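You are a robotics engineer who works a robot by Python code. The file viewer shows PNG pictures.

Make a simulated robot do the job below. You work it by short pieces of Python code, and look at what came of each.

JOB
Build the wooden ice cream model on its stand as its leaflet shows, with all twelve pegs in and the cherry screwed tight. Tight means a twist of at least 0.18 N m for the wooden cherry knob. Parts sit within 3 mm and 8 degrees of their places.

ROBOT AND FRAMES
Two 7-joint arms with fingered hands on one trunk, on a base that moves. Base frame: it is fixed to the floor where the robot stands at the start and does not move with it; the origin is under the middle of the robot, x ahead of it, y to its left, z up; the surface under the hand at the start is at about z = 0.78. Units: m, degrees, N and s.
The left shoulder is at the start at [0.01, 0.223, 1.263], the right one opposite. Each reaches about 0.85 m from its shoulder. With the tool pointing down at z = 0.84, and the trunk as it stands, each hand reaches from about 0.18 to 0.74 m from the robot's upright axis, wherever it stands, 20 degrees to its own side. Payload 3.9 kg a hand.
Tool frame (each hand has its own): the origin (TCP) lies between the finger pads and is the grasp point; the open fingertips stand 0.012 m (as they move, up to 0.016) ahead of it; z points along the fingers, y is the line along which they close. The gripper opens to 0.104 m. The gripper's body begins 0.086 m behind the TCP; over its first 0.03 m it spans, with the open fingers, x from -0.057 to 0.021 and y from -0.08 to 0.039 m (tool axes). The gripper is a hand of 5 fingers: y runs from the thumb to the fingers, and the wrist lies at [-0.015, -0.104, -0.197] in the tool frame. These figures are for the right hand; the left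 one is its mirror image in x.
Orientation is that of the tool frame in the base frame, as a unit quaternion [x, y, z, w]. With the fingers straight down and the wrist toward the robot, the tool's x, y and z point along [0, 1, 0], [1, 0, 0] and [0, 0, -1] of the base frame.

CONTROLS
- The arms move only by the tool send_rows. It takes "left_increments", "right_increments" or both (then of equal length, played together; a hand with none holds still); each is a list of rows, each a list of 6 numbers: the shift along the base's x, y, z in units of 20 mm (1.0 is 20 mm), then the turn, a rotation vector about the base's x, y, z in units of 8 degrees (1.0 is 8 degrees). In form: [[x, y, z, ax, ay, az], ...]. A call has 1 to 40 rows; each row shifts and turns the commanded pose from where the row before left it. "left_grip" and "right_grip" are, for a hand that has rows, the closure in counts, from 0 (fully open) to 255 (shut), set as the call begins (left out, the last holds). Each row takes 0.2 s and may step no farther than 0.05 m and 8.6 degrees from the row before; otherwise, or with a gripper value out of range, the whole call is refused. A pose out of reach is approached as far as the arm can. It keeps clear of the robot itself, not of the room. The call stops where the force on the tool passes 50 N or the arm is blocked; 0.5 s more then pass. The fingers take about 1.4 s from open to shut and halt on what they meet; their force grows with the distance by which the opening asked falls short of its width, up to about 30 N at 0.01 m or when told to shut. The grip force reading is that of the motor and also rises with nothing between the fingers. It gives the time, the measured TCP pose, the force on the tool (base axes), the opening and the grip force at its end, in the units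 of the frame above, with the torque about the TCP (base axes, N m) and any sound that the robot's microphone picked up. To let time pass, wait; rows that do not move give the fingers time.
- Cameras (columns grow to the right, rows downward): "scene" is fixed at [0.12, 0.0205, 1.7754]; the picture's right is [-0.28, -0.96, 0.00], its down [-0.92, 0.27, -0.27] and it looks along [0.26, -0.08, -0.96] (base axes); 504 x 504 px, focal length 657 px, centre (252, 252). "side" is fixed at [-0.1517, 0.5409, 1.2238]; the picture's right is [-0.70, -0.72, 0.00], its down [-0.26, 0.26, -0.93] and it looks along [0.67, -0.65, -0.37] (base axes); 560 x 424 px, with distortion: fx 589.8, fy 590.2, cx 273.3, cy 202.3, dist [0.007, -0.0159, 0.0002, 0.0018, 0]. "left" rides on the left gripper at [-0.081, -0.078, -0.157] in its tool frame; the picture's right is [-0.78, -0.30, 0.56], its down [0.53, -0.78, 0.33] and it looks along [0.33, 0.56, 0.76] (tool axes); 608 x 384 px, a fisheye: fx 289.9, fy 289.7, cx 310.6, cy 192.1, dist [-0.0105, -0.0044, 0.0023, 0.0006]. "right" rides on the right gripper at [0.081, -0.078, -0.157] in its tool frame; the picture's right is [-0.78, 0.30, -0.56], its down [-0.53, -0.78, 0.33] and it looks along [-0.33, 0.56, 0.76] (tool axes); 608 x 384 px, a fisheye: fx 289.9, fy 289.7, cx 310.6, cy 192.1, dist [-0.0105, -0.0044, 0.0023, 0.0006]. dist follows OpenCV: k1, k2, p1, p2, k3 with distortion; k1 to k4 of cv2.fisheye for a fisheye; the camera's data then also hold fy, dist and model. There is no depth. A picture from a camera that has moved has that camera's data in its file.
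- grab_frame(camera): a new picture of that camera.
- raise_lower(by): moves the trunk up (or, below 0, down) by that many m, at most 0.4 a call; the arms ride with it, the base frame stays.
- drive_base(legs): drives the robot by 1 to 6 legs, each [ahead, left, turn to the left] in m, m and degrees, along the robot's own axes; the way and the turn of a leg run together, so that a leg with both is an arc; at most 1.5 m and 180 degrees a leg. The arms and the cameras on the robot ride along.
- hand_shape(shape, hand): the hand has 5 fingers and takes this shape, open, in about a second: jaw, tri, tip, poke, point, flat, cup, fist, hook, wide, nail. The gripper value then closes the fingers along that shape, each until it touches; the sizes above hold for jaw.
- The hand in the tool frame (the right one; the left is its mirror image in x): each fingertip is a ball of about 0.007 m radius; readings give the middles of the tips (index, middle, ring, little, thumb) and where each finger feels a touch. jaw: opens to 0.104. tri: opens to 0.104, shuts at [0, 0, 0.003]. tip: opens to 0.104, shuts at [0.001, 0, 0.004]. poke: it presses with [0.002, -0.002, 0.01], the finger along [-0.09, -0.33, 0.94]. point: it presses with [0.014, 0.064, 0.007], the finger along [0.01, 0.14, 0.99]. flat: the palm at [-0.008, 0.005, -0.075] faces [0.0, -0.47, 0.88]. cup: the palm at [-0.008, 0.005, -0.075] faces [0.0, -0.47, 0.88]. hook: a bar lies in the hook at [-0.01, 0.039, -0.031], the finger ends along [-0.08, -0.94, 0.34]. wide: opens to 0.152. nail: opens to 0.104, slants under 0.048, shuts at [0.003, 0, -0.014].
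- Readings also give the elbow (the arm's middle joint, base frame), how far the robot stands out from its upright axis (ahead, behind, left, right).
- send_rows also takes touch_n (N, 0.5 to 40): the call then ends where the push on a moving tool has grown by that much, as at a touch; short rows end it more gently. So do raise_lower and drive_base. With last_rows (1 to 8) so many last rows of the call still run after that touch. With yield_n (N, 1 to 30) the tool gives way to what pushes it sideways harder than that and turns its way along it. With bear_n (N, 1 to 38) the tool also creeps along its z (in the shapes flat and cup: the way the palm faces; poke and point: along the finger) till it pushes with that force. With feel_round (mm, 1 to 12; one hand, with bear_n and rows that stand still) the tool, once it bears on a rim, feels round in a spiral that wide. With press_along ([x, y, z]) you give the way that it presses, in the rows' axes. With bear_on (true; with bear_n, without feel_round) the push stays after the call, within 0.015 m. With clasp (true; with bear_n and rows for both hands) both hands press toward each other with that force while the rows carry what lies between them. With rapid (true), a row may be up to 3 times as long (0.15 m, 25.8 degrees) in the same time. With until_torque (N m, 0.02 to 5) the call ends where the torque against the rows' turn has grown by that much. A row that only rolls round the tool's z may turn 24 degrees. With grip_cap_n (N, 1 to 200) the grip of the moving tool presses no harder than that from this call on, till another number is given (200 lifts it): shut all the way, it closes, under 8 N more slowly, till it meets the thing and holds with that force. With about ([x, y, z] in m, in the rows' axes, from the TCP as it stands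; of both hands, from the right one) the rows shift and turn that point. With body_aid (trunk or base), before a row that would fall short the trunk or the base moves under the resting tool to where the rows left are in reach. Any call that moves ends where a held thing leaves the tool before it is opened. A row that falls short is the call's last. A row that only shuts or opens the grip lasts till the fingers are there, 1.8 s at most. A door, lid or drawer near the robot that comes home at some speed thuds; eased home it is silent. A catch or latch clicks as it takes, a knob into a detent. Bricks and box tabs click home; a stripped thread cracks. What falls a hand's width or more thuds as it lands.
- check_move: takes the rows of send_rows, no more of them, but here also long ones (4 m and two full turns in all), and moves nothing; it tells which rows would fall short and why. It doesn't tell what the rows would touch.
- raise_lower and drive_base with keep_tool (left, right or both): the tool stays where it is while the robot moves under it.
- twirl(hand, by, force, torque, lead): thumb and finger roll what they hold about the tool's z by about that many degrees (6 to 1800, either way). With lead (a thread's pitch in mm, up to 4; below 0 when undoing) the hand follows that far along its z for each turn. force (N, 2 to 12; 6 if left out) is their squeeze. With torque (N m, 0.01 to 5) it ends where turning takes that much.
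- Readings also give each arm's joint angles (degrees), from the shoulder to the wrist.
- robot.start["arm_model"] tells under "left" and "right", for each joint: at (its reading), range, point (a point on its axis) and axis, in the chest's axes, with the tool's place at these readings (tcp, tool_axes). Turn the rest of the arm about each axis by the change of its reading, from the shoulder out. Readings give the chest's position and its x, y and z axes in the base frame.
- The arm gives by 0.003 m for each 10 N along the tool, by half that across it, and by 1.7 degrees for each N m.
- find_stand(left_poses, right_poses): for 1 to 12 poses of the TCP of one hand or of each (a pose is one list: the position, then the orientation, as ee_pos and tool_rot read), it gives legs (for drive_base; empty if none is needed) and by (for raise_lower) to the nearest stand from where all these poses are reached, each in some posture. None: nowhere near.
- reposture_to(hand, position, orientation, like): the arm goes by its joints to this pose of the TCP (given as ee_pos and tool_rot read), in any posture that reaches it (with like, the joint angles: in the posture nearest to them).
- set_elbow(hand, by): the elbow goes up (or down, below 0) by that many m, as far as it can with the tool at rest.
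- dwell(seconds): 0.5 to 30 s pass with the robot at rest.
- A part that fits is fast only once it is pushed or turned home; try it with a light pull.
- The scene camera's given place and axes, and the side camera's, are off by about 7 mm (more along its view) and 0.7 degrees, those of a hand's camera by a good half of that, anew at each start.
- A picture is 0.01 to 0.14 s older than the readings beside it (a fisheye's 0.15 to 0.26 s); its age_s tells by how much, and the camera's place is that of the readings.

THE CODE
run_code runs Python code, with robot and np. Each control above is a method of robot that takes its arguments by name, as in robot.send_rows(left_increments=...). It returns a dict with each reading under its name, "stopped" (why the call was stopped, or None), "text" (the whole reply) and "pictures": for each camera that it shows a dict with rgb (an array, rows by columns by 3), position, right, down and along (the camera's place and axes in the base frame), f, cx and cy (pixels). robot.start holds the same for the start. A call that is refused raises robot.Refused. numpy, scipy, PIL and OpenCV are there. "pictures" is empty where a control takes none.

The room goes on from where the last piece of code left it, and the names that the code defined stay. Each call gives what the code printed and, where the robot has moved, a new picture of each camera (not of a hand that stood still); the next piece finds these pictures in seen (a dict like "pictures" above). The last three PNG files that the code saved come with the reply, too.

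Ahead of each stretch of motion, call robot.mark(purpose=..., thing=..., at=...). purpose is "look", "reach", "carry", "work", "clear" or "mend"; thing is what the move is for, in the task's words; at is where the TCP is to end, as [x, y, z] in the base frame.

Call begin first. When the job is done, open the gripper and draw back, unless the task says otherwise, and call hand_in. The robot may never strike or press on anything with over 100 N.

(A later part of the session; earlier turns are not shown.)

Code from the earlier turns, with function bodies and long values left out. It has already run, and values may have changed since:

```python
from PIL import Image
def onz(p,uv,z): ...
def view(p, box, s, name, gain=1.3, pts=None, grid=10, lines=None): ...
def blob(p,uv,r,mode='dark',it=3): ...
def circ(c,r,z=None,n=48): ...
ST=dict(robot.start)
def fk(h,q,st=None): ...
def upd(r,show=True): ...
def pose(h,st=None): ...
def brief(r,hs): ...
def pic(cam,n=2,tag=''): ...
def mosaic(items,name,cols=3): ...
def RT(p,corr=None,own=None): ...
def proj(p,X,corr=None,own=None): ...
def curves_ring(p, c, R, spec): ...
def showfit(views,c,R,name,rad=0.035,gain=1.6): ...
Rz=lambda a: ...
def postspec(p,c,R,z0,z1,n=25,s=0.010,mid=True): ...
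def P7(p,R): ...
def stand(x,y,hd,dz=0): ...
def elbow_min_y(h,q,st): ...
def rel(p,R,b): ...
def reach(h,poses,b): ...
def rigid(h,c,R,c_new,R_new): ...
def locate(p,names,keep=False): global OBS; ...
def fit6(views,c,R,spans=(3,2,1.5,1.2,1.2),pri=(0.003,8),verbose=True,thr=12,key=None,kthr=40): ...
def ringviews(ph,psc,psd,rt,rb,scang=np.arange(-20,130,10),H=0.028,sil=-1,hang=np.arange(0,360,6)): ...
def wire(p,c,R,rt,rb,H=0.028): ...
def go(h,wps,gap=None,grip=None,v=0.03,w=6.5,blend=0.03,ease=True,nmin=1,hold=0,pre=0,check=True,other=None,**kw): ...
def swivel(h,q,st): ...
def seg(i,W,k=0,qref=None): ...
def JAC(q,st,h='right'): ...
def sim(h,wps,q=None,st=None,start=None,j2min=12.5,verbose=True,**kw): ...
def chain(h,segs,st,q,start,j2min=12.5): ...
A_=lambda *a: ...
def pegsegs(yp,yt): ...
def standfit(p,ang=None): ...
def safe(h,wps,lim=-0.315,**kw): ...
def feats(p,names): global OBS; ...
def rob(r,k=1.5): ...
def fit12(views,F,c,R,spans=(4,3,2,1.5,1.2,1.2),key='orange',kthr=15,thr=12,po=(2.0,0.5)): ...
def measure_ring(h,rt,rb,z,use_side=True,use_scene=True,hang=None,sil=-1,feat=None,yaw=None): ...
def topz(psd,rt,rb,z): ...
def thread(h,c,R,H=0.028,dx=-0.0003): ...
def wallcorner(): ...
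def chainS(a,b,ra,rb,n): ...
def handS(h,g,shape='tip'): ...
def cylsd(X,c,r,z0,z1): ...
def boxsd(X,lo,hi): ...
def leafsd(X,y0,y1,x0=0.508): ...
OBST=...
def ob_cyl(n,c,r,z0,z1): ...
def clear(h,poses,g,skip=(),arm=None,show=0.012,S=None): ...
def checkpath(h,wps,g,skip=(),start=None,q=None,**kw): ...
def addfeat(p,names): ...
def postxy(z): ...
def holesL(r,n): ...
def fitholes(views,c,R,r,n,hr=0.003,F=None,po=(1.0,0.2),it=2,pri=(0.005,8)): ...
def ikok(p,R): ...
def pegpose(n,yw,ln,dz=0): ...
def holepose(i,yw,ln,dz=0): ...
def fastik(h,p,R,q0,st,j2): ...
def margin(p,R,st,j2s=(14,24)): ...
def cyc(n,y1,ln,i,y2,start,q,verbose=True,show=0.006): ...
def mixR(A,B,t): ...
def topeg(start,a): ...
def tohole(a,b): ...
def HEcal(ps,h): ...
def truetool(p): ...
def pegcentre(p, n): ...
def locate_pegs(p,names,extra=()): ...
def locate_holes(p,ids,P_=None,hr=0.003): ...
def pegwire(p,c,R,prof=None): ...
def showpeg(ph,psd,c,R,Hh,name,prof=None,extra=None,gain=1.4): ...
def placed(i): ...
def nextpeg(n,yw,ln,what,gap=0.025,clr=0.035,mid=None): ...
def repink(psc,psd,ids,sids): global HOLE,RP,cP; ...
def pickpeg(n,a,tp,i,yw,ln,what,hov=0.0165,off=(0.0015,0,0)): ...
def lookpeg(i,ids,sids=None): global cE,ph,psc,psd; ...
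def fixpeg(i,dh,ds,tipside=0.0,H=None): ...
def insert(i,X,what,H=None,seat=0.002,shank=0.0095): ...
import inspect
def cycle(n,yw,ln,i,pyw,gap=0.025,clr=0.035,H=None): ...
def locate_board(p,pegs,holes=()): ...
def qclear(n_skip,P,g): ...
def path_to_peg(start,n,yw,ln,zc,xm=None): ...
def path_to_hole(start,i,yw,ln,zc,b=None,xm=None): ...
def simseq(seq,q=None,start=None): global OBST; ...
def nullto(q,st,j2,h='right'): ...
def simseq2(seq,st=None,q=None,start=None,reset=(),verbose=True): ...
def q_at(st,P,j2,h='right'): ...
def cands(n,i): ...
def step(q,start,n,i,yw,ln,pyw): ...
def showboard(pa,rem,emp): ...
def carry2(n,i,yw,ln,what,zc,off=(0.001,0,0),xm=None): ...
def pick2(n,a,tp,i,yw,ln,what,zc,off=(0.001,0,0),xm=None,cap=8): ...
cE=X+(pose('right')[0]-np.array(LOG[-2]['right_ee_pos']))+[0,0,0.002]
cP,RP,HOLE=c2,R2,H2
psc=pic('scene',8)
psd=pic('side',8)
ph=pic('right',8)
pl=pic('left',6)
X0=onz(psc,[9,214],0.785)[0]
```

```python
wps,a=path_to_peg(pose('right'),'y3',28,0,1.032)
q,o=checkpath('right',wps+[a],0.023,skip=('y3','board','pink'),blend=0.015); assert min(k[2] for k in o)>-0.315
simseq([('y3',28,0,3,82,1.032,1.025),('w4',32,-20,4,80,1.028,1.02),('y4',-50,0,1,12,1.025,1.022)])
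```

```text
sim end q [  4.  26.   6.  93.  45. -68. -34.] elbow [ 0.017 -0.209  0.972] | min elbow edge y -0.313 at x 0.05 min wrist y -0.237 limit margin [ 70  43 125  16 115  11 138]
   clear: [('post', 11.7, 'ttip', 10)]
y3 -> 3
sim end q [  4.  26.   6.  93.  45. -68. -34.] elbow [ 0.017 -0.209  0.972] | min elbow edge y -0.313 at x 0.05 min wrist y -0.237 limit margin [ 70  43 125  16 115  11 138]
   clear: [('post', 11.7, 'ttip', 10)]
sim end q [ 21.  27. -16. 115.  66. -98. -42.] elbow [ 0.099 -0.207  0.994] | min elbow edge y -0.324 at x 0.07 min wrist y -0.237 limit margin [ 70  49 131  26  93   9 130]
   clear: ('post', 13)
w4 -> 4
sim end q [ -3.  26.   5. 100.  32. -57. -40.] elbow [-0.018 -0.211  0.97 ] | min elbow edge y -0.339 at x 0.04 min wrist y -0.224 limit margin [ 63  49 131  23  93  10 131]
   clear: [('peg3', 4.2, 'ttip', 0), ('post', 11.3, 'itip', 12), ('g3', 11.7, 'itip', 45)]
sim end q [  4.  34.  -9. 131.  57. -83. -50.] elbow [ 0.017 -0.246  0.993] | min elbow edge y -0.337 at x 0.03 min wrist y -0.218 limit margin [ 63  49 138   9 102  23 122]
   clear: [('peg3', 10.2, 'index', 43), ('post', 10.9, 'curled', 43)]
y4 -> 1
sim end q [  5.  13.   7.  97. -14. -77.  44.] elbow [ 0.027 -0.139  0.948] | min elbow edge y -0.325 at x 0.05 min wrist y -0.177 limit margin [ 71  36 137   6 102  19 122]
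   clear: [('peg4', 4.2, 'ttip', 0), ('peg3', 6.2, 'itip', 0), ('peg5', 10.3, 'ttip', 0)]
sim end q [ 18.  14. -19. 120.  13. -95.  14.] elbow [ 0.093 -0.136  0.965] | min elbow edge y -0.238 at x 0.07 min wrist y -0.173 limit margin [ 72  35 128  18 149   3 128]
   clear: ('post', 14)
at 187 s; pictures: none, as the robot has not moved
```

```python
print('A'); simseq([('y4',-50,0,1,12,1.032,1.022),('y3',25,0,3,82,1.025,1.025),('w4',32,-20,4,80,1.028,1.02)])
print('B'); simseq([('y3',-30,8,1,-3,1.032,1.022),('w4',32,-20,4,72,1.025,1.02),('y4',-50,0,3,88,1.028,1.025)])
print('C'); simseq([('y4',-50,0,3,82,1.032,1.025),('y3',-30,8,1,-3,1.028,1.022),('w4',32,-20,4,80,1.025,1.02)])
```

```text
A
y4 -> 1
sim end q [  5.  17.   3.  97. -10. -78.  49.] elbow [ 0.024 -0.163  0.954] | min elbow edge y -0.279 at x 0.06 min wrist y -0.174 limit margin [ 71  40 125  13 132   6 123]
   clear: [('w4', 8.1, 'ttip', 51)]
sim end q [ 18.  15. -20. 120.  14. -95.  16.] elbow [ 0.095 -0.145  0.969] | min elbow edge y -0.266 at x 0.06 min wrist y -0.173 limit margin [ 71  37 127  18 147   4 123]
   clear: [('w4', 10.7, 'ttip', 0)]
y3 -> 3
sim end q [  3.  25.   6.  94.  43. -67. -31.] elbow [ 0.014 -0.206  0.97 ] | min elbow edge y -0.302 at x 0.05 min wrist y -0.233 limit margin [ 69  37 127  20 120   9 141]
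   clear: [('peg1', 4.2, 'ttip', 0), ('post', 9.2, 'ttip', 9)]
sim end q [ 21.  27. -16. 115.  66. -98. -42.] elbow [ 0.099 -0.207  0.994] | min elbow edge y -0.323 at x 0.07 min wrist y -0.233 limit margin [ 69  48 131  26  93   9 130]
   clear: ('post', 13)
w4 -> 4
sim end q [ -3.  26.   5. 100.  32. -57. -40.] elbow [-0.017 -0.211  0.97 ] | min elbow edge y -0.339 at x 0.04 min wrist y -0.224 limit margin [ 63  49 132  23  93   9 131]
   clear: [('peg3', 4.2, 'ttip', 0), ('post', 11.3, 'itip', 12), ('g3', 11.7, 'itip', 45)]
sim end q [  4.  34.  -9. 131.  57. -83. -50.] elbow [ 0.017 -0.246  0.993] | min elbow edge y -0.337 at x 0.03 min wrist y -0.218 limit margin [ 63  49 138   9 102  23 122]
   clear: [('peg3', 10.2, 'index', 43), ('post', 10.9, 'curled', 43)]
B
y3 -> 1
sim end q [ -1.  14.   5. 103.   3. -68.  32.] elbow [-0.008 -0.146  0.946] | min elbow edge y -0.271 at x 0.09 min wrist y -0.160 limit margin [ 65  37 125  14 131  10 140]
   clear: [('peg6', 7.6, 'cam', 45)]
sim end q [ 16.  14. -19. 122.  10. -95.  31.] elbow [ 0.084 -0.137  0.962] | min elbow edge y -0.237 at x 0.05 min wrist y -0.160 limit margin [ 65  36 128  17 151   6 140]
   clear: ('peg6', 12)
w4 -> 4
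sim end q [ -3.  34.  -3. 100.  34. -52. -31.] elbow [-0.017 -0.248  0.992] | min elbow edge y -0.346 at x 0.02 min wrist y -0.218 limit margin [ 63  36 128  18 126   8 141]
   clear: [('peg1', 4.2, 'ttip', 0), ('post', 8.9, 'ttip', 10), ('g3', 11.7, 'itip', 44)]
sim end q [  5.  41. -15. 134.  51. -76. -36.] elbow [ 0.019 -0.277  1.017] | min elbow edge y -0.372 at x 0.01 min wrist y -0.218 limit margin [ 63  57 132   7 106  29 136]
   clear: [('wall', -4.7, 'arm', 20), ('post', 9.0, 'curled', 43)]
y4 -> 3
sim end q [  5.  18.   2.  97. -10. -78.  50.] elbow [ 0.023 -0.169  0.956] | min elbow edge y -0.355 at x 0.05 min wrist y -0.175 limit margin [ 71  41 132   5 107  20 122]
   clear: [('peg4', 4.2, 'ttip', 0), ('post', 10.6, 'curled', 0)]
sim end q [ 24.  30. -20. 112.  71. -96. -46.] elbow [ 0.109 -0.222  1.008] | min elbow edge y -0.331 at x 0.07 min wrist y -0.195 limit margin [ 71  42 127  18  88  12 122]
   clear: [('peg4', 10.1, 'thumb', 49)]
C
y4 -> 3
sim end q [  5.  17.   3.  97. -10. -78.  49.] elbow [ 0.024 -0.163  0.954] | min elbow edge y -0.279 at x 0.06 min wrist y -0.174 limit margin [ 71  40 125  13 132   6 123]
   clear: [('w4', 8.1, 'ttip', 51)]
sim end q [ 21.  29. -18. 115.  67. -96. -41.] elbow [ 0.1   -0.217  1.001] | min elbow edge y -0.320 at x 0.07 min wrist y -0.193 limit margin [ 71  40 129  17  92  12 123]
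   clear: [('w4', 10.7, 'ttip', 0), ('post', 11.6, 'itip', 36)]
y3 -> 1
sim end q [ -1.  16.   4. 103.   3. -67.  34.] elbow [-0.009 -0.155  0.949] | min elbow edge y -0.321 at x 0.08 min wrist y -0.178 limit margin [ 65  39 130  19  92  12 132]
   clear: [('peg3', 4.2, 'ttip', 0), ('peg6', 7.6, 'cam', 44), ('post', 10.5, 'itip', 12)]
sim end q [ 16.  14. -19. 122.  10. -95.  31.] elbow [ 0.084 -0.137  0.962] | min elbow edge y -0.248 at x 0.05 min wrist y -0.160 limit margin [ 65  36 128  17 149   7 138]
   clear: ('peg6', 12)
w4 -> 4
sim end q [ -3.  34.  -3. 100.  34. -52. -31.] elbow [-0.017 -0.248  0.992] | min elbow edge y -0.346 at x 0.02 min wrist y -0.218 limit margin [ 63  36 128  18 126   8 141]
   clear: [('peg1', 4.2, 'ttip', 0), ('post', 8.9, 'ttip', 10), ('g3', 11.7, 'itip', 44)]
sim end q [  7.  43. -15. 131.  59. -75. -45.] elbow [ 0.024 -0.284  1.024] | min elbow edge y -0.377 at x 0.02 min wrist y -0.218 limit margin [ 63  57 132   9  99  31 127]
   clear: [('wall', -9.7, 'arm', 22), ('peg3', 10.2, 'index', 43), ('post', 10.9, 'curled', 43)]
at 187 s; pictures: none, as the robot has not moved
```

```python
pc,Rc=pose('right'); a=pegpose('y3',25,0)
wps=[(A_(pc[0],pc[1],1.022),Rc),(A_(0.383,-0.07,1.03),mixR(Rc,a[1],0.35)),(A_(0.39,-0.11,1.0),mixR(Rc,a[1],0.55))]
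checkpath('right',wps,0.023,skip=('pink',),blend=0.015)
robot.mark(purpose='reach',thing='yellow peg',at=list(a[0]))
go('right',wps,gap=0.024,v=0.028,blend=0.015)
q=np.array(ST['right_joint angles']); 
rest=[(A_(0.397,-0.155,0.955),mixR(Rc,a[1],0.85)),(a[0]+[0,0,0.075],a[1]),(a[0]+[0,0,0.028],a[1])]
for j2 in (q[1],20,17,14):
    q1=nullto(q,ST,j2); print(j2,fk('right',q1,ST)[2][3][2]-fk('right',q,ST)[2][3][2])
    q2,o=sim('right',rest+[a],q=q1,verbose=False); e=holepose(3,82,0,0.001); q3,o=sim('right',path_to_hole(a,3,82,0,1.022)+[e],q=q2,start=a)
    simseq2([('w4',32,-20,4,80,1.025,1.02),('y4',-50,0,1,12,1.025,1.022)],q=q3,start=e)
```

```text
sim end q [ 18.  30.   1. 120.  46. -96. -11.] elbow [ 0.081 -0.232  1.001] | min elbow edge y -0.304 at x 0.08 min wrist y -0.169 limit margin [ 84  43 125  16 118  11 161]
   clear: [('post', 9.8, 'ttip', 10)]
t 189.3 right [ 0.3901 -0.1123  1.0012] yaw/lean/pitch [30.93 -2.97 -0.1 ] F [-0.5, 0.0, 0.7] T [0.01, 0.01, 0.0] gap 0.0232 gf 0.0 
   q [17.6, 34.8, -1.3, 120.7, 48.2, -93.3, -7.4] elbow [0.076, -0.254, 1.0112] stopped None
   > right joints allow a turn about the tool's z of: [100.0, -190.0]
   > stops so far: 1
34.8 0.0
sim end q [ 22.  30. -19. 115.  68. -94. -40.] elbow [ 0.101 -0.224  1.005] | min elbow edge y -0.343 at x 0.07 min wrist y -0.233 limit margin [ 69  52 128  26  91  14 132]
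   w4 4 edge -0.359 margin [ 63  53 128   9  91  14 125] q end [  6  39 -12 131  58 -79 -47]
   y4 1 edge -0.346 margin [ 71  35 128   6 101   4 126] q end [ 18  14 -19 120  13 -95  15]
20 -0.03394965581153153
sim end q [  19.   18.   -9.  115.   59. -107.  -47.] elbow [ 0.095 -0.163  0.974] | min elbow edge y -0.273 at x 0.08 min wrist y -0.233 limit margin [ 71  40 133  26 100   1 125]
   w4 4 edge -0.292 margin [ 65  40 133   9 100   1 115] q end [  3  24  -3 131  53 -92 -57]
   y4 1 edge -0.271 margin [ 71  35 128   6 107   3 117] q end [ 18  14 -19 120  13 -95  15]
17 -0.03805420268633841
sim end q [  18.   15.   -6.  115.   57. -109.  -48.] elbow [ 0.094 -0.148  0.97 ] | min elbow edge y -0.258 at x 0.08 min wrist y -0.233 limit margin [ 72  37 131  26 103  -2 124]
   w4 4 edge -0.277 margin [ 65  37 131   9 103  -2 113] q end [  3  21  -1 131  51 -95 -59]
   y4 1 edge -0.254 margin [ 71  35 128   6 108   3 115] q end [ 18  14 -19 120  13 -95  15]
14 -0.04116101066422373
sim end q [  18.   13.   -5.  115.   55. -111.  -49.] elbow [ 0.094 -0.139  0.967] | min elbow edge y -0.249 at x 0.09 min wrist y -0.233 limit margin [ 72  36 129  26 104  -4 123]
   w4 4 edge -0.269 margin [ 66  36 130   9 104  -4 112] q end [  3  19   0 131  50 -96 -60]
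   y4 1 edge -0.244 margin [ 71  35 128   6 109   3 113] q end [ 18  14 -19 120  13 -95  15]
at 189 s; pictures: scene, right, side
```

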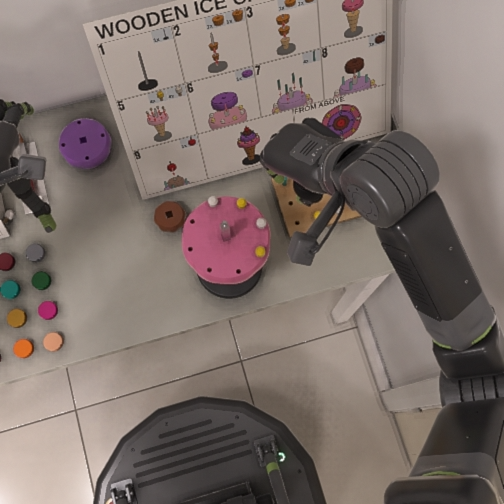

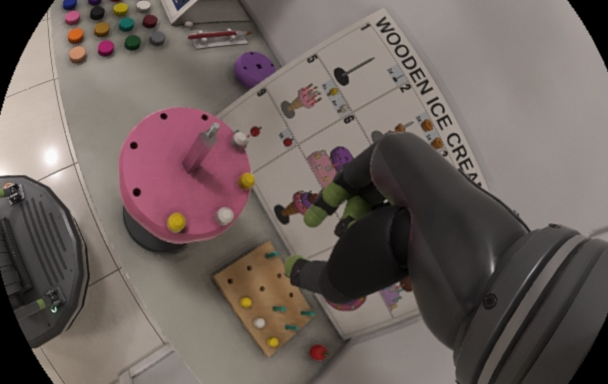

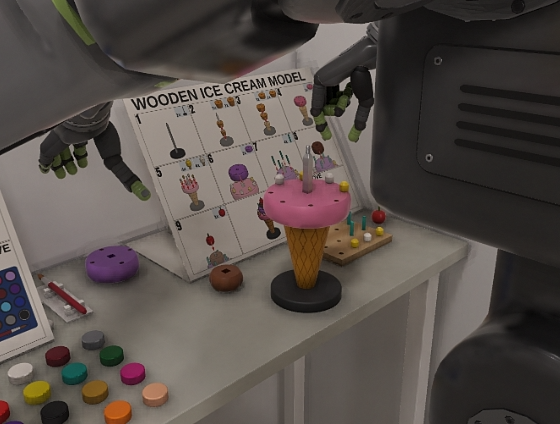

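```python
r=upd(robot.set_elbow(hand='right',by=-0.034),False); brief(r,['right'])
q,o=checkpath('right',rest+[a],0.023,skip=('y3','board','pink'),blend=0.015); assert min(k[2] for k in o)>-0.315
go('right',rest,v=0.028,blend=0.015,hold=3)
pa=pic('right',3); psc=pic('scene',3); psd=pic('side',3)
showboard(pa,['y3','y4','w4'],['y1','y2','w1','w3','w2'])
repink(psc,psd,[1,2,3,4],[1,2,3,4])
for i in (0,5,6,7): placed(i)
```

```text
t 190.5 right [ 0.3901 -0.1121  1.0016] yaw/lean/pitch [30.93 -2.97 -0.1 ] F [-0.6, -0.3, 0.8] T [0.0, 0.02, -0.01] gap 0.0232 gf 0.0 
   q [18.7, 19.6, 8.4, 120.7, 38.4, -104.6, -19.4] elbow [0.0949, -0.1758, 0.9791] stopped None
   > stops so far: 1
sim end q [  5.  16.  14.  94.  37. -73. -39.] elbow [ 0.023 -0.162  0.954] | min elbow edge y -0.255 at x 0.07 min wrist y -0.233 limit margin [ 71  39 132  24 125  11 133]
   clear: ('table', 15)
t 193.0 right [ 0.4008 -0.1749  0.83  ] yaw/lean/pitch [25.07  0.22 -0.13] F [-0.3, 0.3, -0.6] T [0.0, -0.02, -0.01] gap 0.0232 gf 0.1 
   q [4.6, 20.3, 12.0, 98.4, 40.0, -75.3, -33.2] elbow [0.0213, -0.1817, 0.9605] stopped None
   > left_mean force: [0.03, -0.14, -0.22]
   > right_mean force: [0.02, 0.3, -0.11]
   > right joints allow a turn about the tool's z of: [70.0, -170.0]
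   > stops so far: 1
c [ 0.3679 -0.019   0.9389] yaw,tiltY,tiltX [ 3.25 -0.08  0.28] sd [0.16 0.13 0.34 0.5  0.31 0.19] own [0. 0. 0. 0. 0. 0.] err [[0.0, 0.0, 0.1, 0.1], [0.0, 0.1, 0.1, 0.2]]
at 193 s; pictures: scene, right, side, a.png
```

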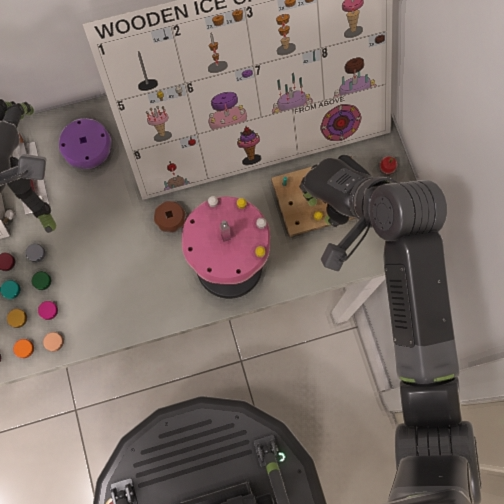

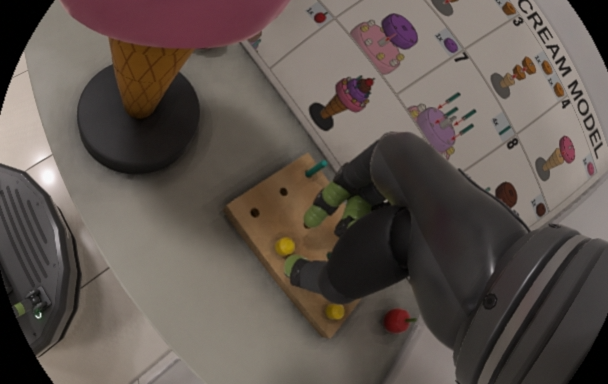

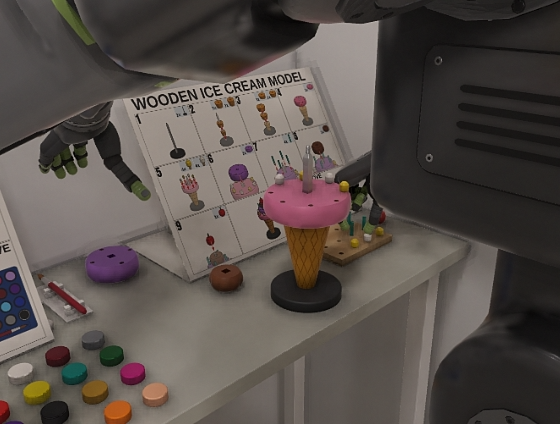

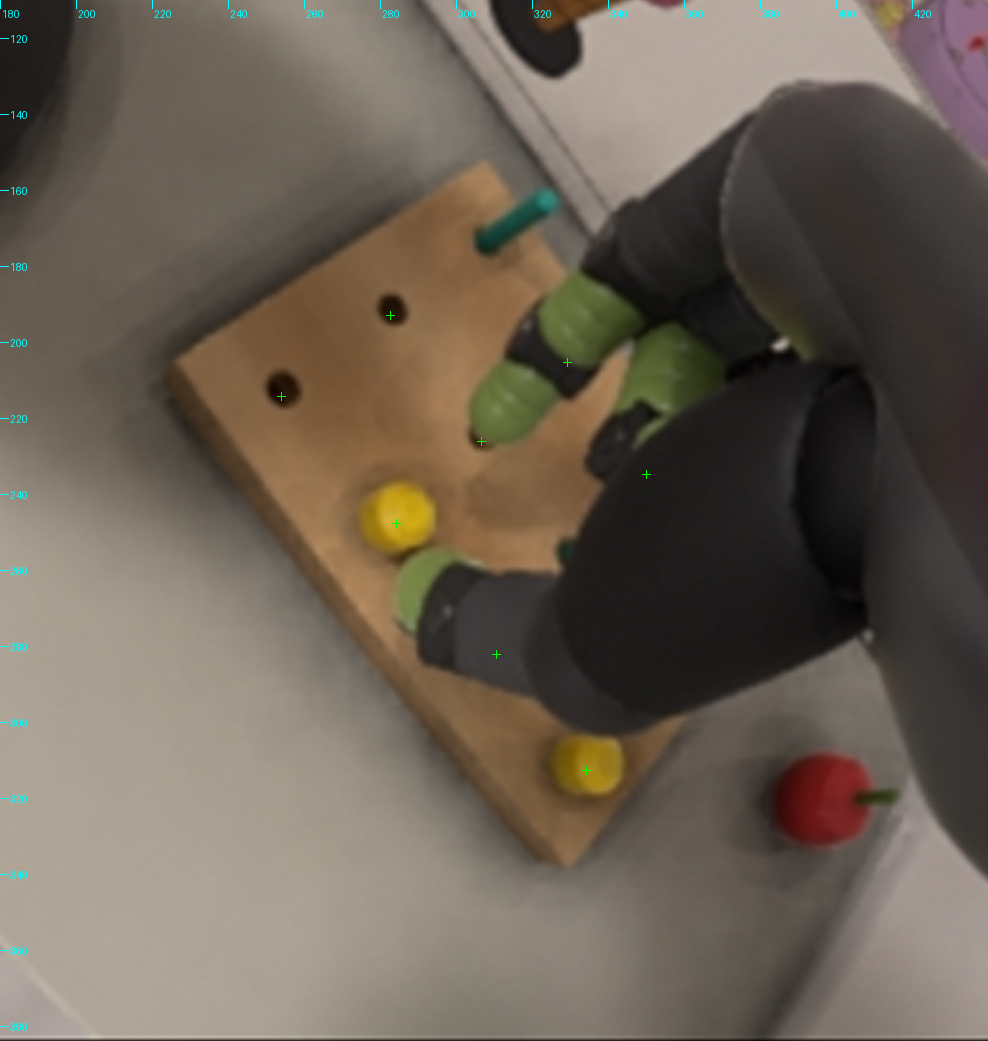

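```python
tp=locate_board(pa,['y3','y4'],['y2','w3'])
pick2('y3',a,tp,3,82,0,'yellow peg',1.02,cap=5)
print(ST['right_fingertips'])
ph=pic('right',3); view(ph,(150,100,450,384),3.3,'b.png',1.3,pts=proj(ph,np.array(HOLE)),grid=20)
```

```text
own [-0.   1.  -0.4] [-0.1  -0.02 -0.04] {'y3': 0.3, 'y4': 0.1, 'y2': 0.3, 'w3': 0.1}
true - read [-0.5 -0.2  0.6]
sim end q [  21.   21.  -10.  116.   63. -106.  -43.] elbow [ 0.105 -0.178  0.985] | min elbow edge y -0.290 at x 0.08 min wrist y -0.233 limit margin [ 71  42 135  26  98   4 129]
   clear: [('post', 9.5, 'itip', 33)]
t 194.5 right [ 0.4033 -0.1738  0.8064] yaw/lean/pitch [25.16 -0.16  0.04] F [-0.2, 0.3, -0.1] T [0.01, -0.03, 0.01] gap 0.0232 gf 0.0 
   q [4.4, 19.5, 10.9, 94.7, 39.2, -71.6, -35.1] elbow [0.0176, -0.1772, 0.9575] stopped None
   > right joints allow a turn about the tool's z of: [60.0, -160.0]
   > stops so far: 1
t 195.6 right [ 0.4031 -0.1741  0.8065] yaw/lean/pitch [25.16 -0.12  0.19] F [-0.5, -0.4, 0.2] T [0.01, 0.04, 0.02] gap 0.0107 gf 5.3 
   q [4.4, 19.5, 10.9, 94.8, 39.3, -71.7, -35.1] elbow [0.0176, -0.1772, 0.9575] stopped None
   > left_mean force: [-0.07, -0.18, -0.07]
   > right_mean force: [0.2, 0.08, -0.05]
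   > right_touch: [[0.0005, 0.0062, 0.0046], -, -, -, [0.0015, -0.0068, 0.0023]]
   > right joints allow a turn about the tool's z of: [60.0, -160.0]
   > stops so far: 1
   tips [[0.001, 0.0113, 0.0042], [-0.0079, -0.0032, -0.0482], [-0.025, -0.0073, -0.057], [-0.0363, -0.0081, -0.0624], [0.0004, -0.0125, 0.0034]]
t 199.5 right [0.33   0.0165 0.9694] yaw/lean/pitch [81.63 -0.21 -0.25] F [-0.2, -0.7, -0.2] T [-0.03, -0.01, -0.02] gap 0.0077 gf 5.2 
   q [25.2, 34.1, -21.9, 116.7, 72.0, -92.2, -36.3] elbow [0.1106, -0.242, 1.0238] stopped None
   > left_mean force: [0.27, 0.0, 0.45]
   > right_mean force: [0.38, 0.03, 0.11]
   > right_touch: [[-0.0002, 0.0058, 0.004], -, -, -, [0.0007, -0.0068, 0.0023]]
   > right joints allow a turn about the tool's z of: [110.0, -170.0]
   > stops so far: 1
[[0.001, 0.0113, 0.0042], [-0.0077, -0.0032, -0.0568], [-0.025, -0.0059, -0.0637], [-0.0363, -0.0068, -0.0686], [0.0004, -0.0125, 0.0034]]
at 200 s; pictures: scene, right, side, b.png
```

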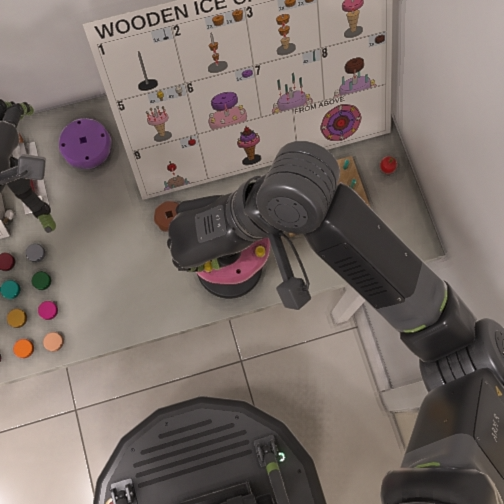

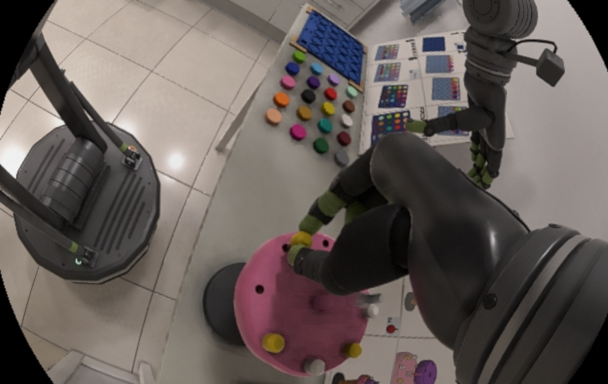

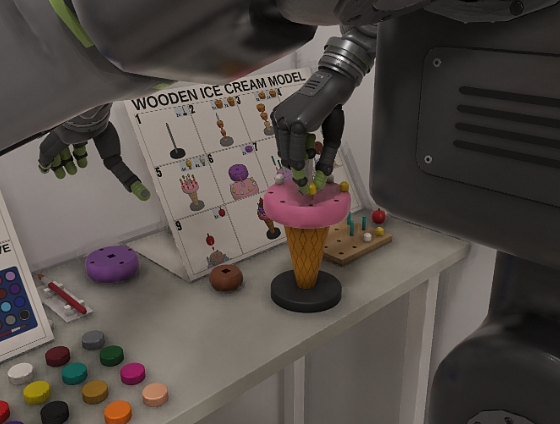

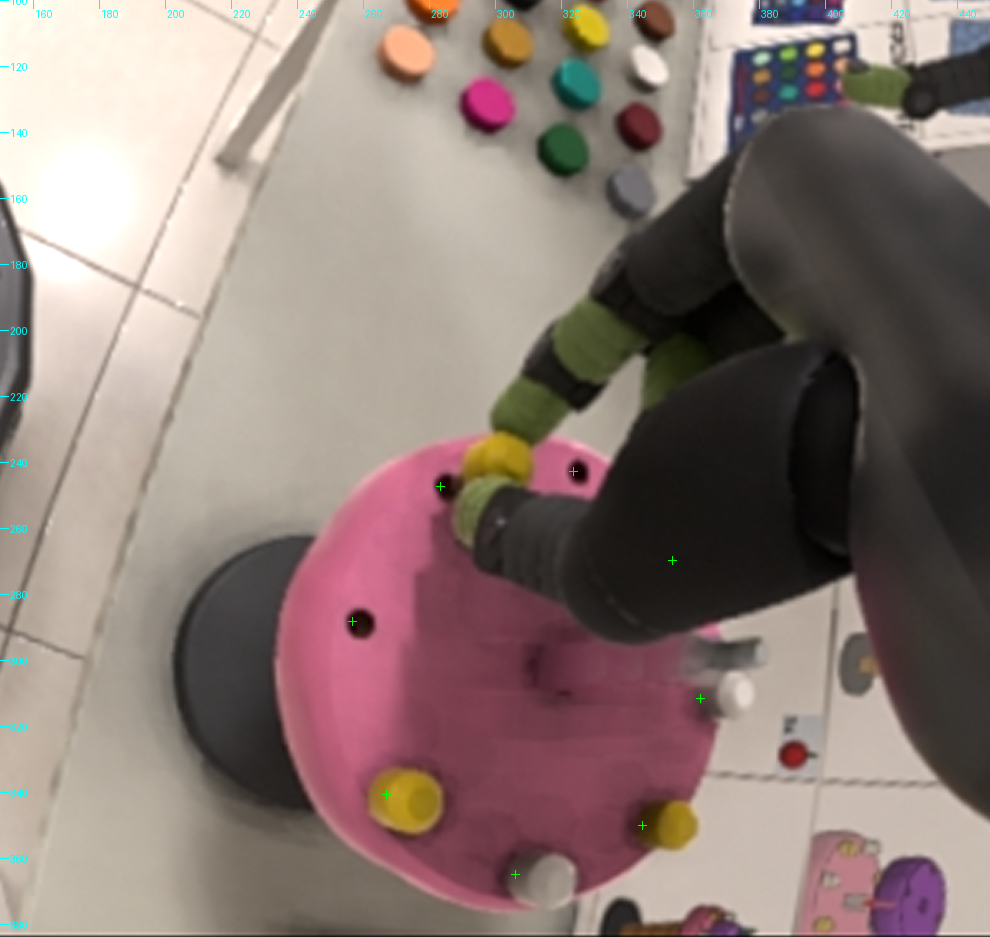

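```python
lookpeg(3,[2,4])
```

```text
own [-1.2 -0.4 -0.6] [-0.04 -0.01  0.18] {2: 0.1, 4: 0.1}
guess - hole [-2.87  0.29 19.43]
at 200 s; pictures: a.png, b.png
```

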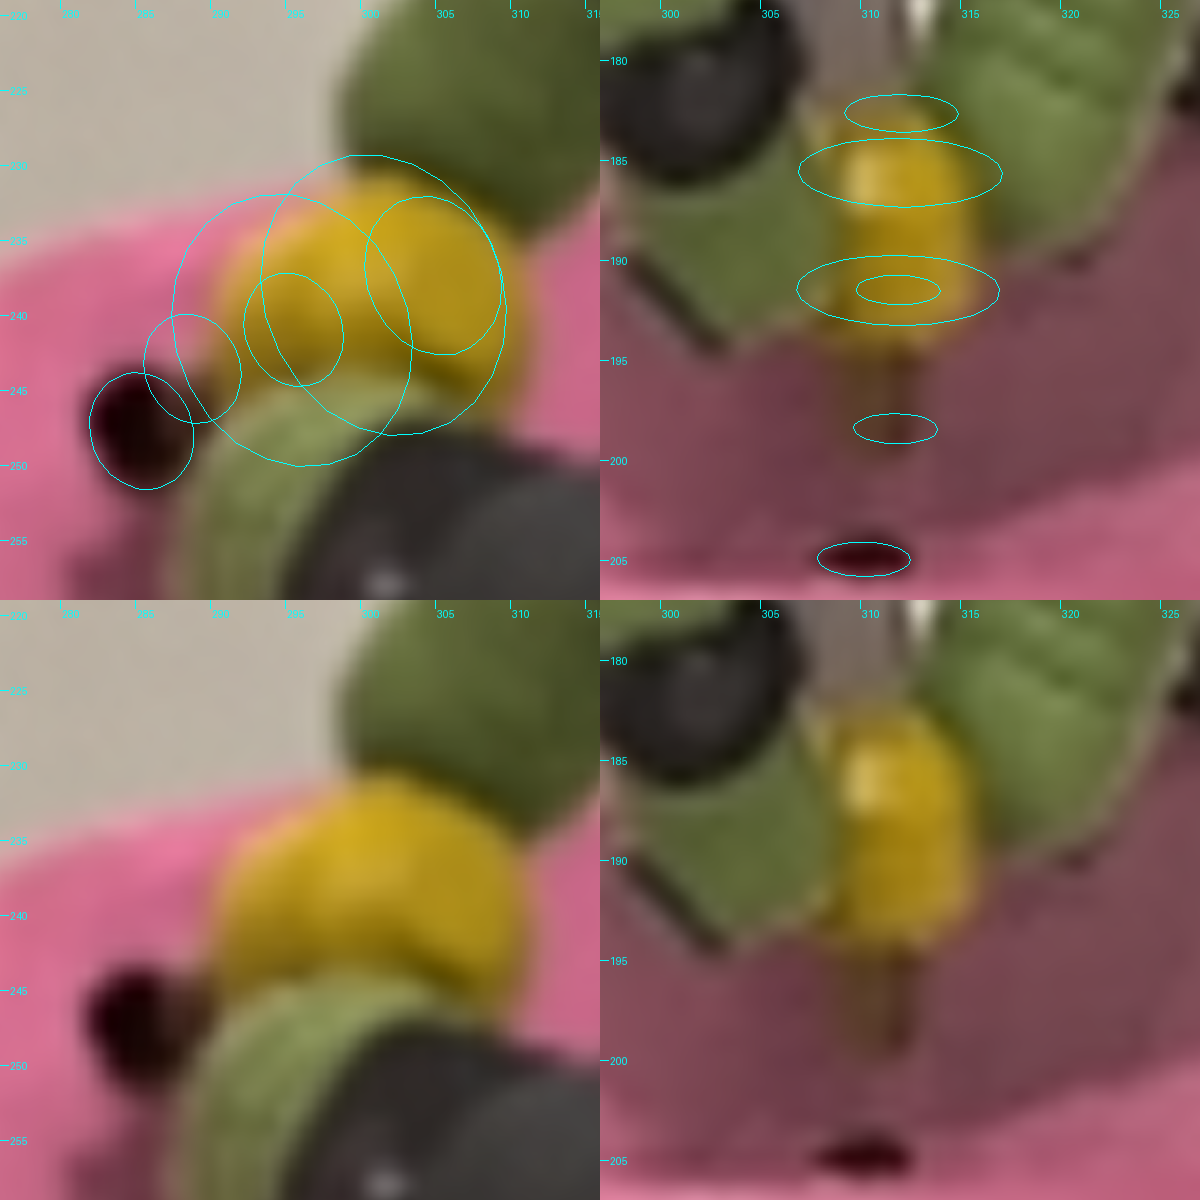

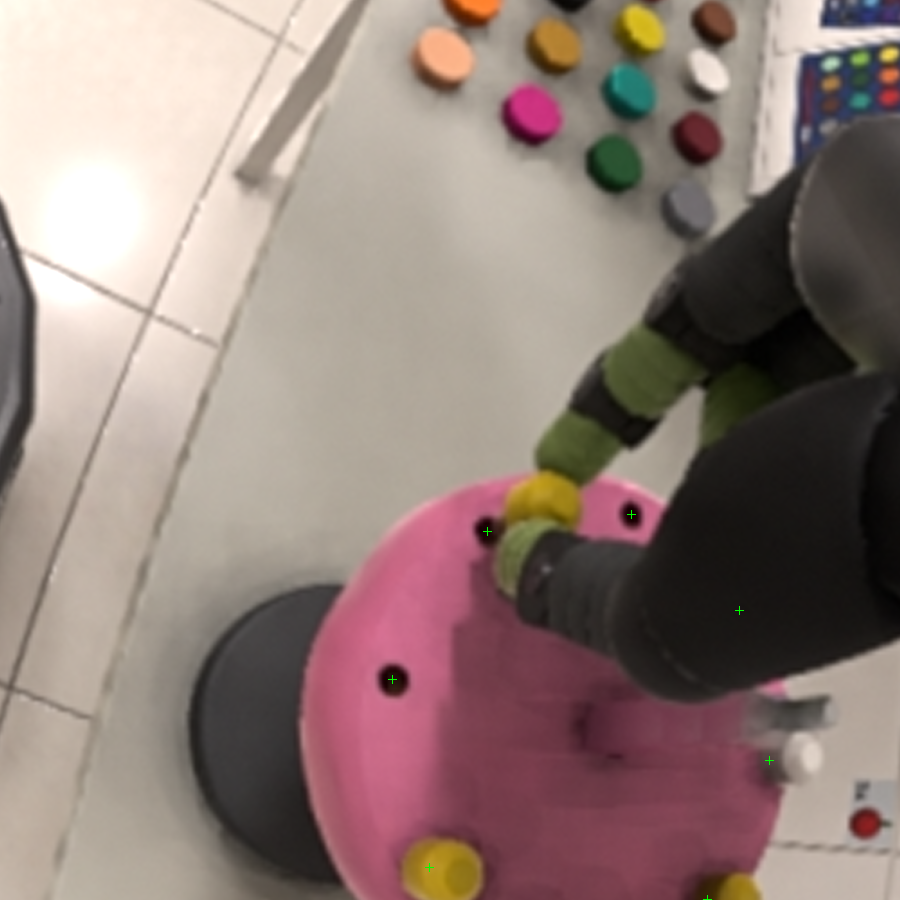

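```python
X=fixpeg(3,(1.8,1.6),(-0.9,1.0),0.0)
def near(i,X,what,H=None,h='right',gapz=0.012):
    global Xn,tp0
    H=HOLE[i] if H is None else H
    pc,Rc=pose(h); d=H+[0,0,gapz]-X
    robot.mark(purpose='work',thing=what,at=list(pc+d+[0,0,-0.01]))
    go(h,[(pc+[d[0],d[1],d[2]*0.4],Rc),(pc+d,Rc)],v=0.003,blend=0.001,ease=False,hold=2,check=False)
def relook(i,ids,X,H=None):
    # peg keeps its place in the hand camera's frame
    global ph,psd,cE
    H=HOLE[i] if H is None else H
    R,t=RT(ph); loc=R.T@(X-t); ph=pic('right',4); psd=pic('side',5); locate_holes(ph,ids); R,t=RT(ph); cE=t+R@loc
    print('peg - hole',np.round((cE-H)*1e3,2)); showpeg(ph,psd,cE,np.eye(3),H,'a.png',gain=1.6)
near(3,X,'yellow peg'); relook(3,[2,4],X)
```

```text
peg - hole [-0.59  0.22 17.85] [-0.3  0.1 -0.4 -0.3]
t 200.4 right [0.3317 0.0148 0.9628] yaw/lean/pitch [81.62 -0.1  -0.24] F [-0.5, -0.7, -0.2] T [-0.01, -0.01, 0.0] gap 0.0077 gf 5.1 
   q [24.6, 34.1, -22.1, 116.1, 71.6, -91.5, -37.1] elbow [0.1075, -0.2435, 1.0198] stopped None
   > left_mean force: [-0.27, -0.03, 0.38]
   > right_mean force: [0.24, -0.23, -0.02]
   > right_touch: [[0.0003, 0.0062, 0.004], -, -, -, [0.0011, -0.0075, 0.0023]]
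   > right joints allow a turn about the tool's z of: [120.0, -170.0]
   > stops so far: 1
own [-1.7  0.9 -1.6] [-0.08 -0.13  0.01] {2: 0.1, 4: 0.1}
peg - hole [ 0.39  0.18 11.2 ]
at 200 s; pictures: scene, right, side, a.png
```

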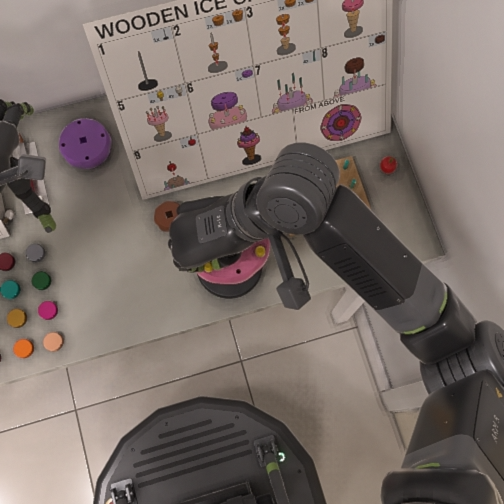

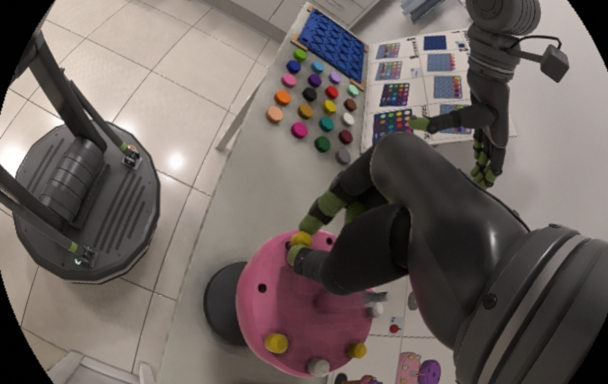

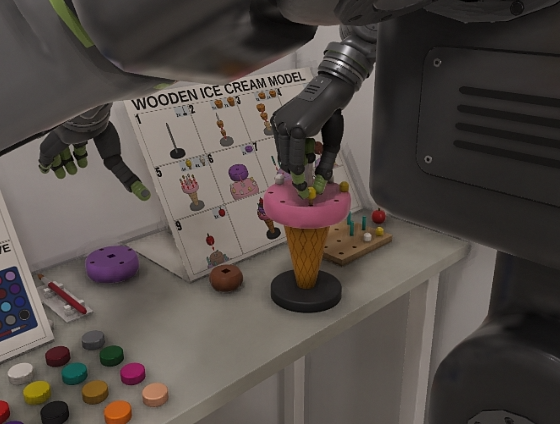

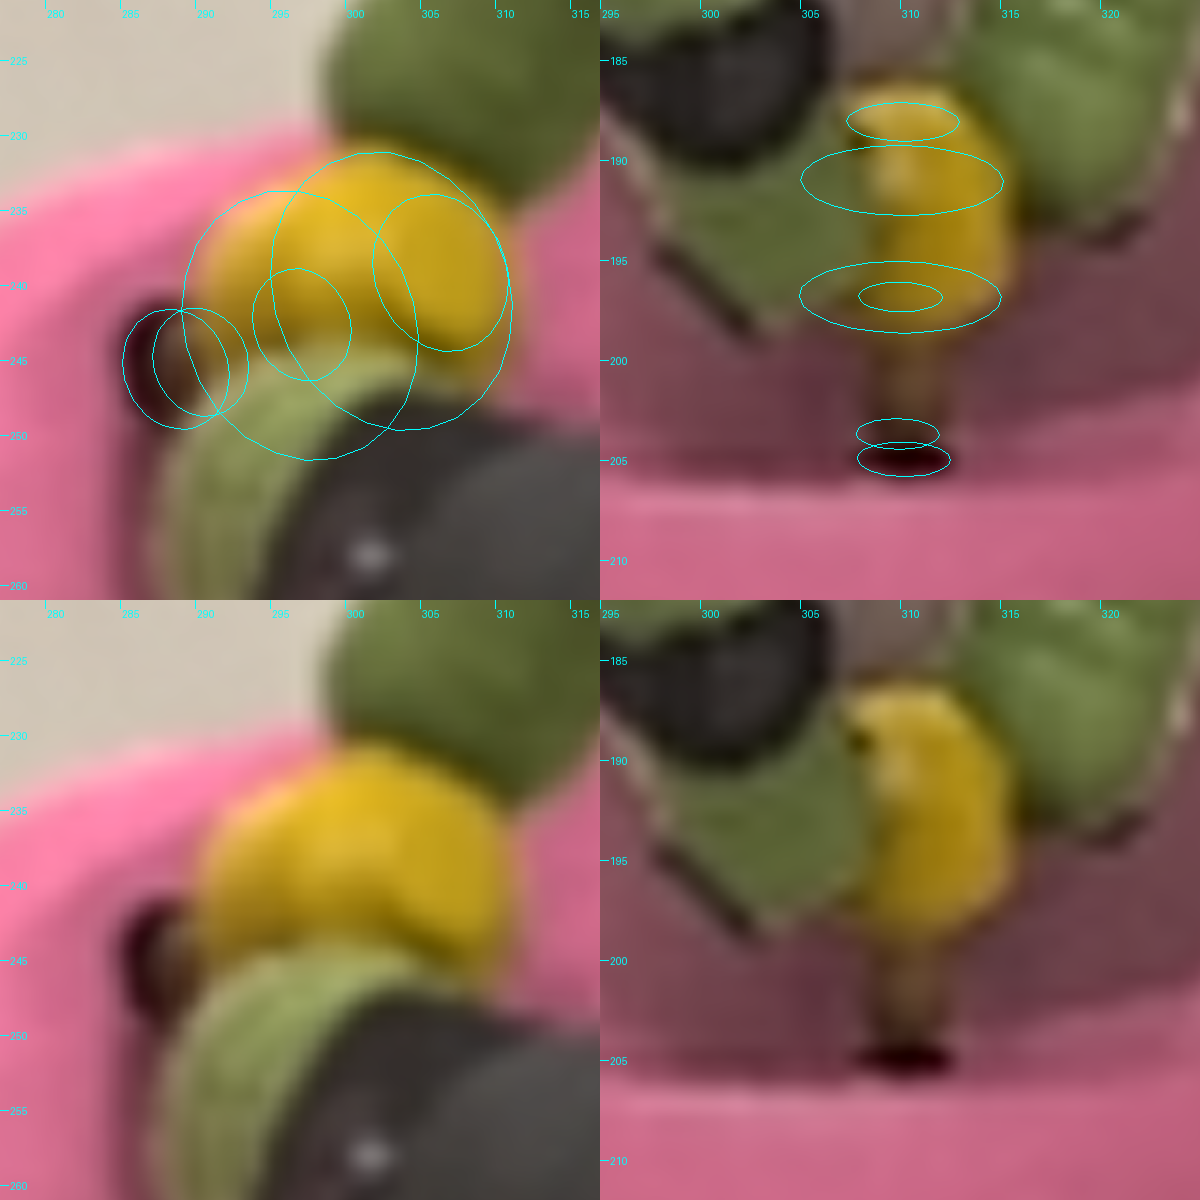

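```python
def down(dist,dxy=(0,0),h='right',touch=2.2):
    pc,Rc=pose(h)
    r=go(h,[(pc+[dxy[0],dxy[1],-0.0015],Rc),(pc+[dxy[0],dxy[1],-dist],Rc)],v=0.002,blend=0.0005,ease=False,touch_n=touch,hold=0,check=False)
    print('went',np.round((pose(h)[0]-pc)*1e3,1),'of',round(dist*1e3,1)); return r
r=down(0.0108)
ph=pic('right',3); psd=pic('side',3); locate_holes(ph,[2,4])
showpeg(ph,psd,HOLE[3]+[0,0,0.002],np.eye(3),HOLE[3],'a.png')
```

```text
t 201.6 right [0.3329 0.015  0.9609] yaw/lean/pitch [81.62 -0.1  -0.24] F [0.4, -0.4, 0.3] T [-0.01, -0.04, -0.04] gap 0.0076 gf 5.3 
   q [24.4, 34.2, -22.2, 115.9, 71.5, -91.2, -37.4] elbow [0.1069, -0.2434, 1.0205] stopped stopped in row 3 (right hand): the force on the tool changed by as much as was asked; the commanded pose now lies on the row's line, as far along as the tool got
   > right_touch: [[-0.0005, 0.006, 0.0038], -, -, -, [0.001, -0.0068, 0.0036]]
   > right joints allow a turn about the tool's z of: [120.0, -170.0]
   > stops so far: 1
   > stopped in row 3 (right hand): the force on the tool changed by as much as was asked; the commanded pose now lies on the row's line, as far along as the tool got
went [ 1.2  0.2 -1.9] of 10.8
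own [-1.7  0.7 -1. ] [ 0.07 -0.3  -0.2 ] {2: 0.3, 4: 0.2}
at 202 s; pictures: scene, side, a.png
```

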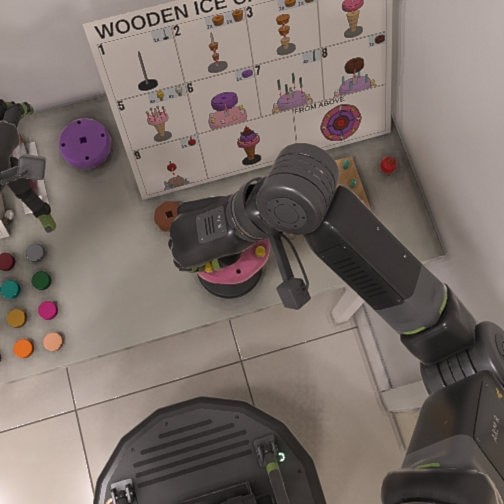

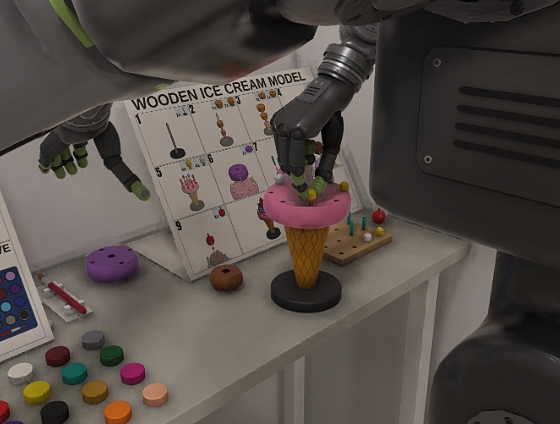

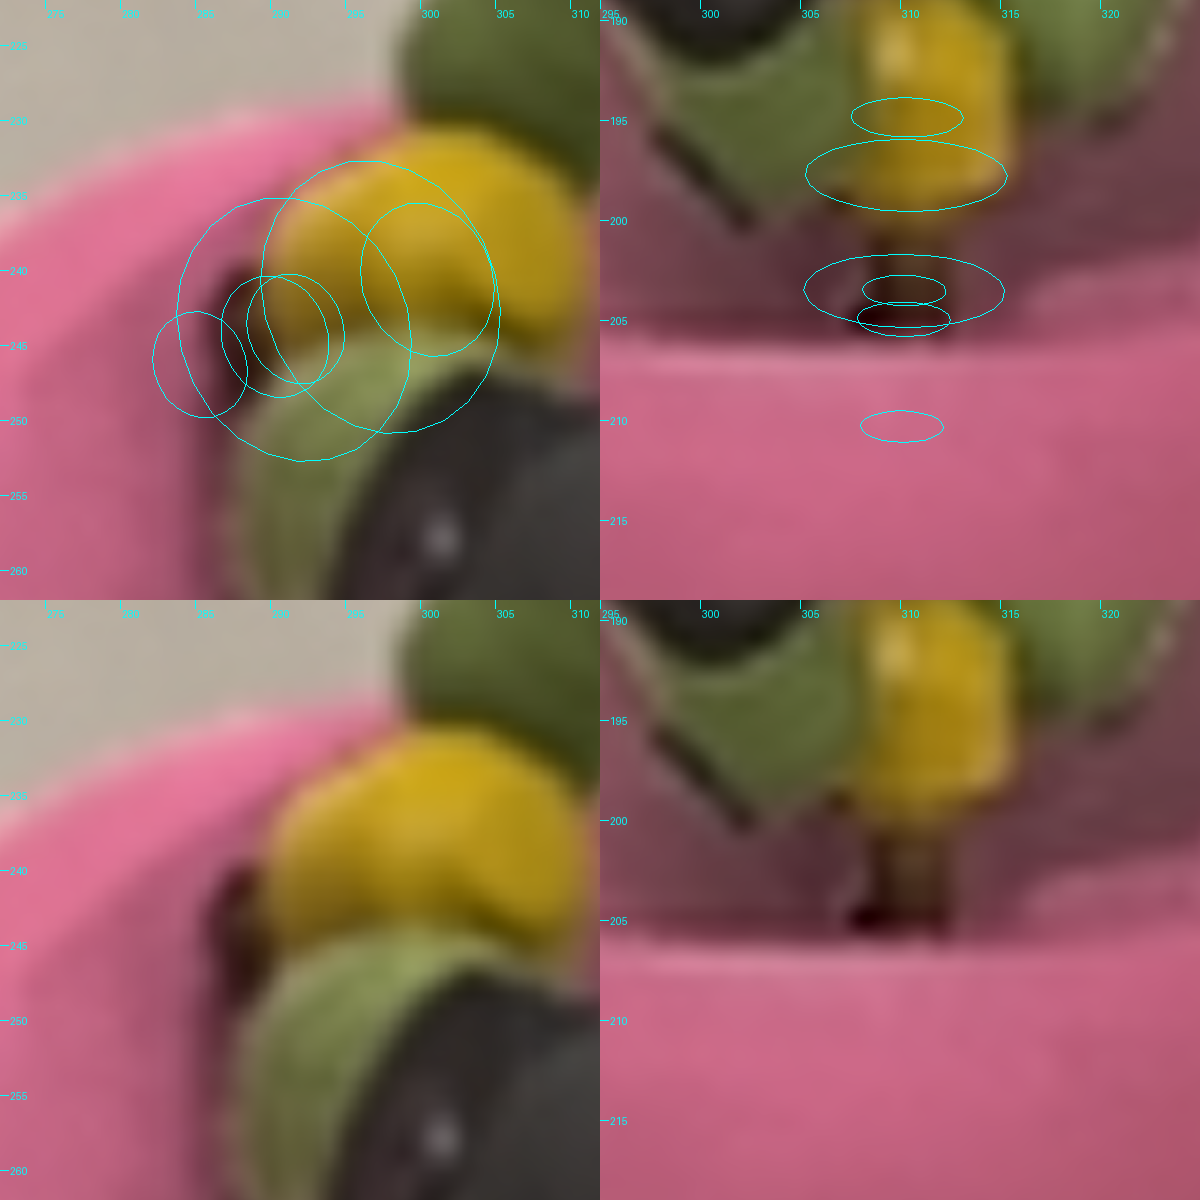

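```python
ph=pic('right',12); psd=pic('side',12); psc=pic('scene',8); locate_holes(ph,[2,4])
u=proj(ph,HOLE[3])[0]; v=proj(psd,HOLE[3])[0]; print(u,v)
im=Image.new('RGB',(1200,1200))
im.paste(view(ph,(u[0]-10,u[1]-10,u[0]+10,u[1]+10),30,None,2.6,grid=2,lines=[proj(ph,circ(HOLE[3],0.003))]),(0,0))
im.paste(view(ph,(u[0]-10,u[1]-10,u[0]+10,u[1]+10),30,None,2.6,grid=2),(0,600))
im.paste(view(psd,(v[0]-7.5,v[1]-10,v[0]+7.5,v[1]+5),40,None,2.6,grid=1,lines=[proj(psd,circ(HOLE[3],0.003))]),(600,0))
im.paste(view(psd,(v[0]-7.5,v[1]-10,v[0]+7.5,v[1]+5),40,None,2.6,grid=1),(600,600)); im.save('a.png')
np.set_printoptions(linewidth=200)
a_=psd['f32']; print(np.arange(304,317)); 
for y in range(199,208): print(y,np.round(a_[y,304:317,0]).astype(int),np.round(a_[y,304:317,2]).astype(int))
for i in (1,2,4): print(i,blob(psd,proj(psd,HOLE[i])[0],4,'dark',it=5)-proj(psd,HOLE[i])[0])
```

```text
own [-1.7  0.7 -1. ] [ 0.07 -0.3  -0.2 ] {2: 0.3, 4: 0.2}
[290.3496 244.4479] [310.1885 204.9644]
[304 305 306 307 308 309 310 311 312 313 314 315 316]
199 [ 66  69  63  51  77  86  93 104  98  91  79  73  72] [42 44 34 13 23 18 16 24 21 24 25 33 42]
200 [73 62 60 63 70 77 78 87 84 79 76 76 77] [50 40 35 33 31 27 21 28 29 34 41 47 52]
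201 [69 66 62 66 64 51 59 67 67 76 79 78 77] [46 44 40 41 35 16 18 24 27 43 50 52 52]
202 [68 65 63 64 66 45 61 66 63 77 81 78 77] [45 43 41 42 41 17 28 31 29 47 54 52 51]
203 [70 63 63 68 71 41 51 56 56 76 82 80 83] [47 40 41 45 48 15 21 24 24 47 53 52 53]
204 [75 68 66 77 59 38 46 52 54 76 84 86 97] [50 44 42 54 36 13 18 22 23 45 54 55 65]
205 [ 72  70  68  69  31  34  46  54  56  86  89  92 102] [44 43 42 44  6  7 17 23 24 53 56 58 66]
206 [ 99  96  94  95  96  90  94 104  95 108 109 113 118] [66 63 61 63 64 56 58 67 57 70 70 73 77]
207 [154 152 151 150 152 150 151 151 147 149 146 146 148] [113 111 110 110 111 108 108 107 103 104 100 100 101]
1 [ 0.0649 -0.2326]
2 [0.076 0.041]
4 [-0.0536 -0.17  ]
at 202 s; pictures: a.png
```

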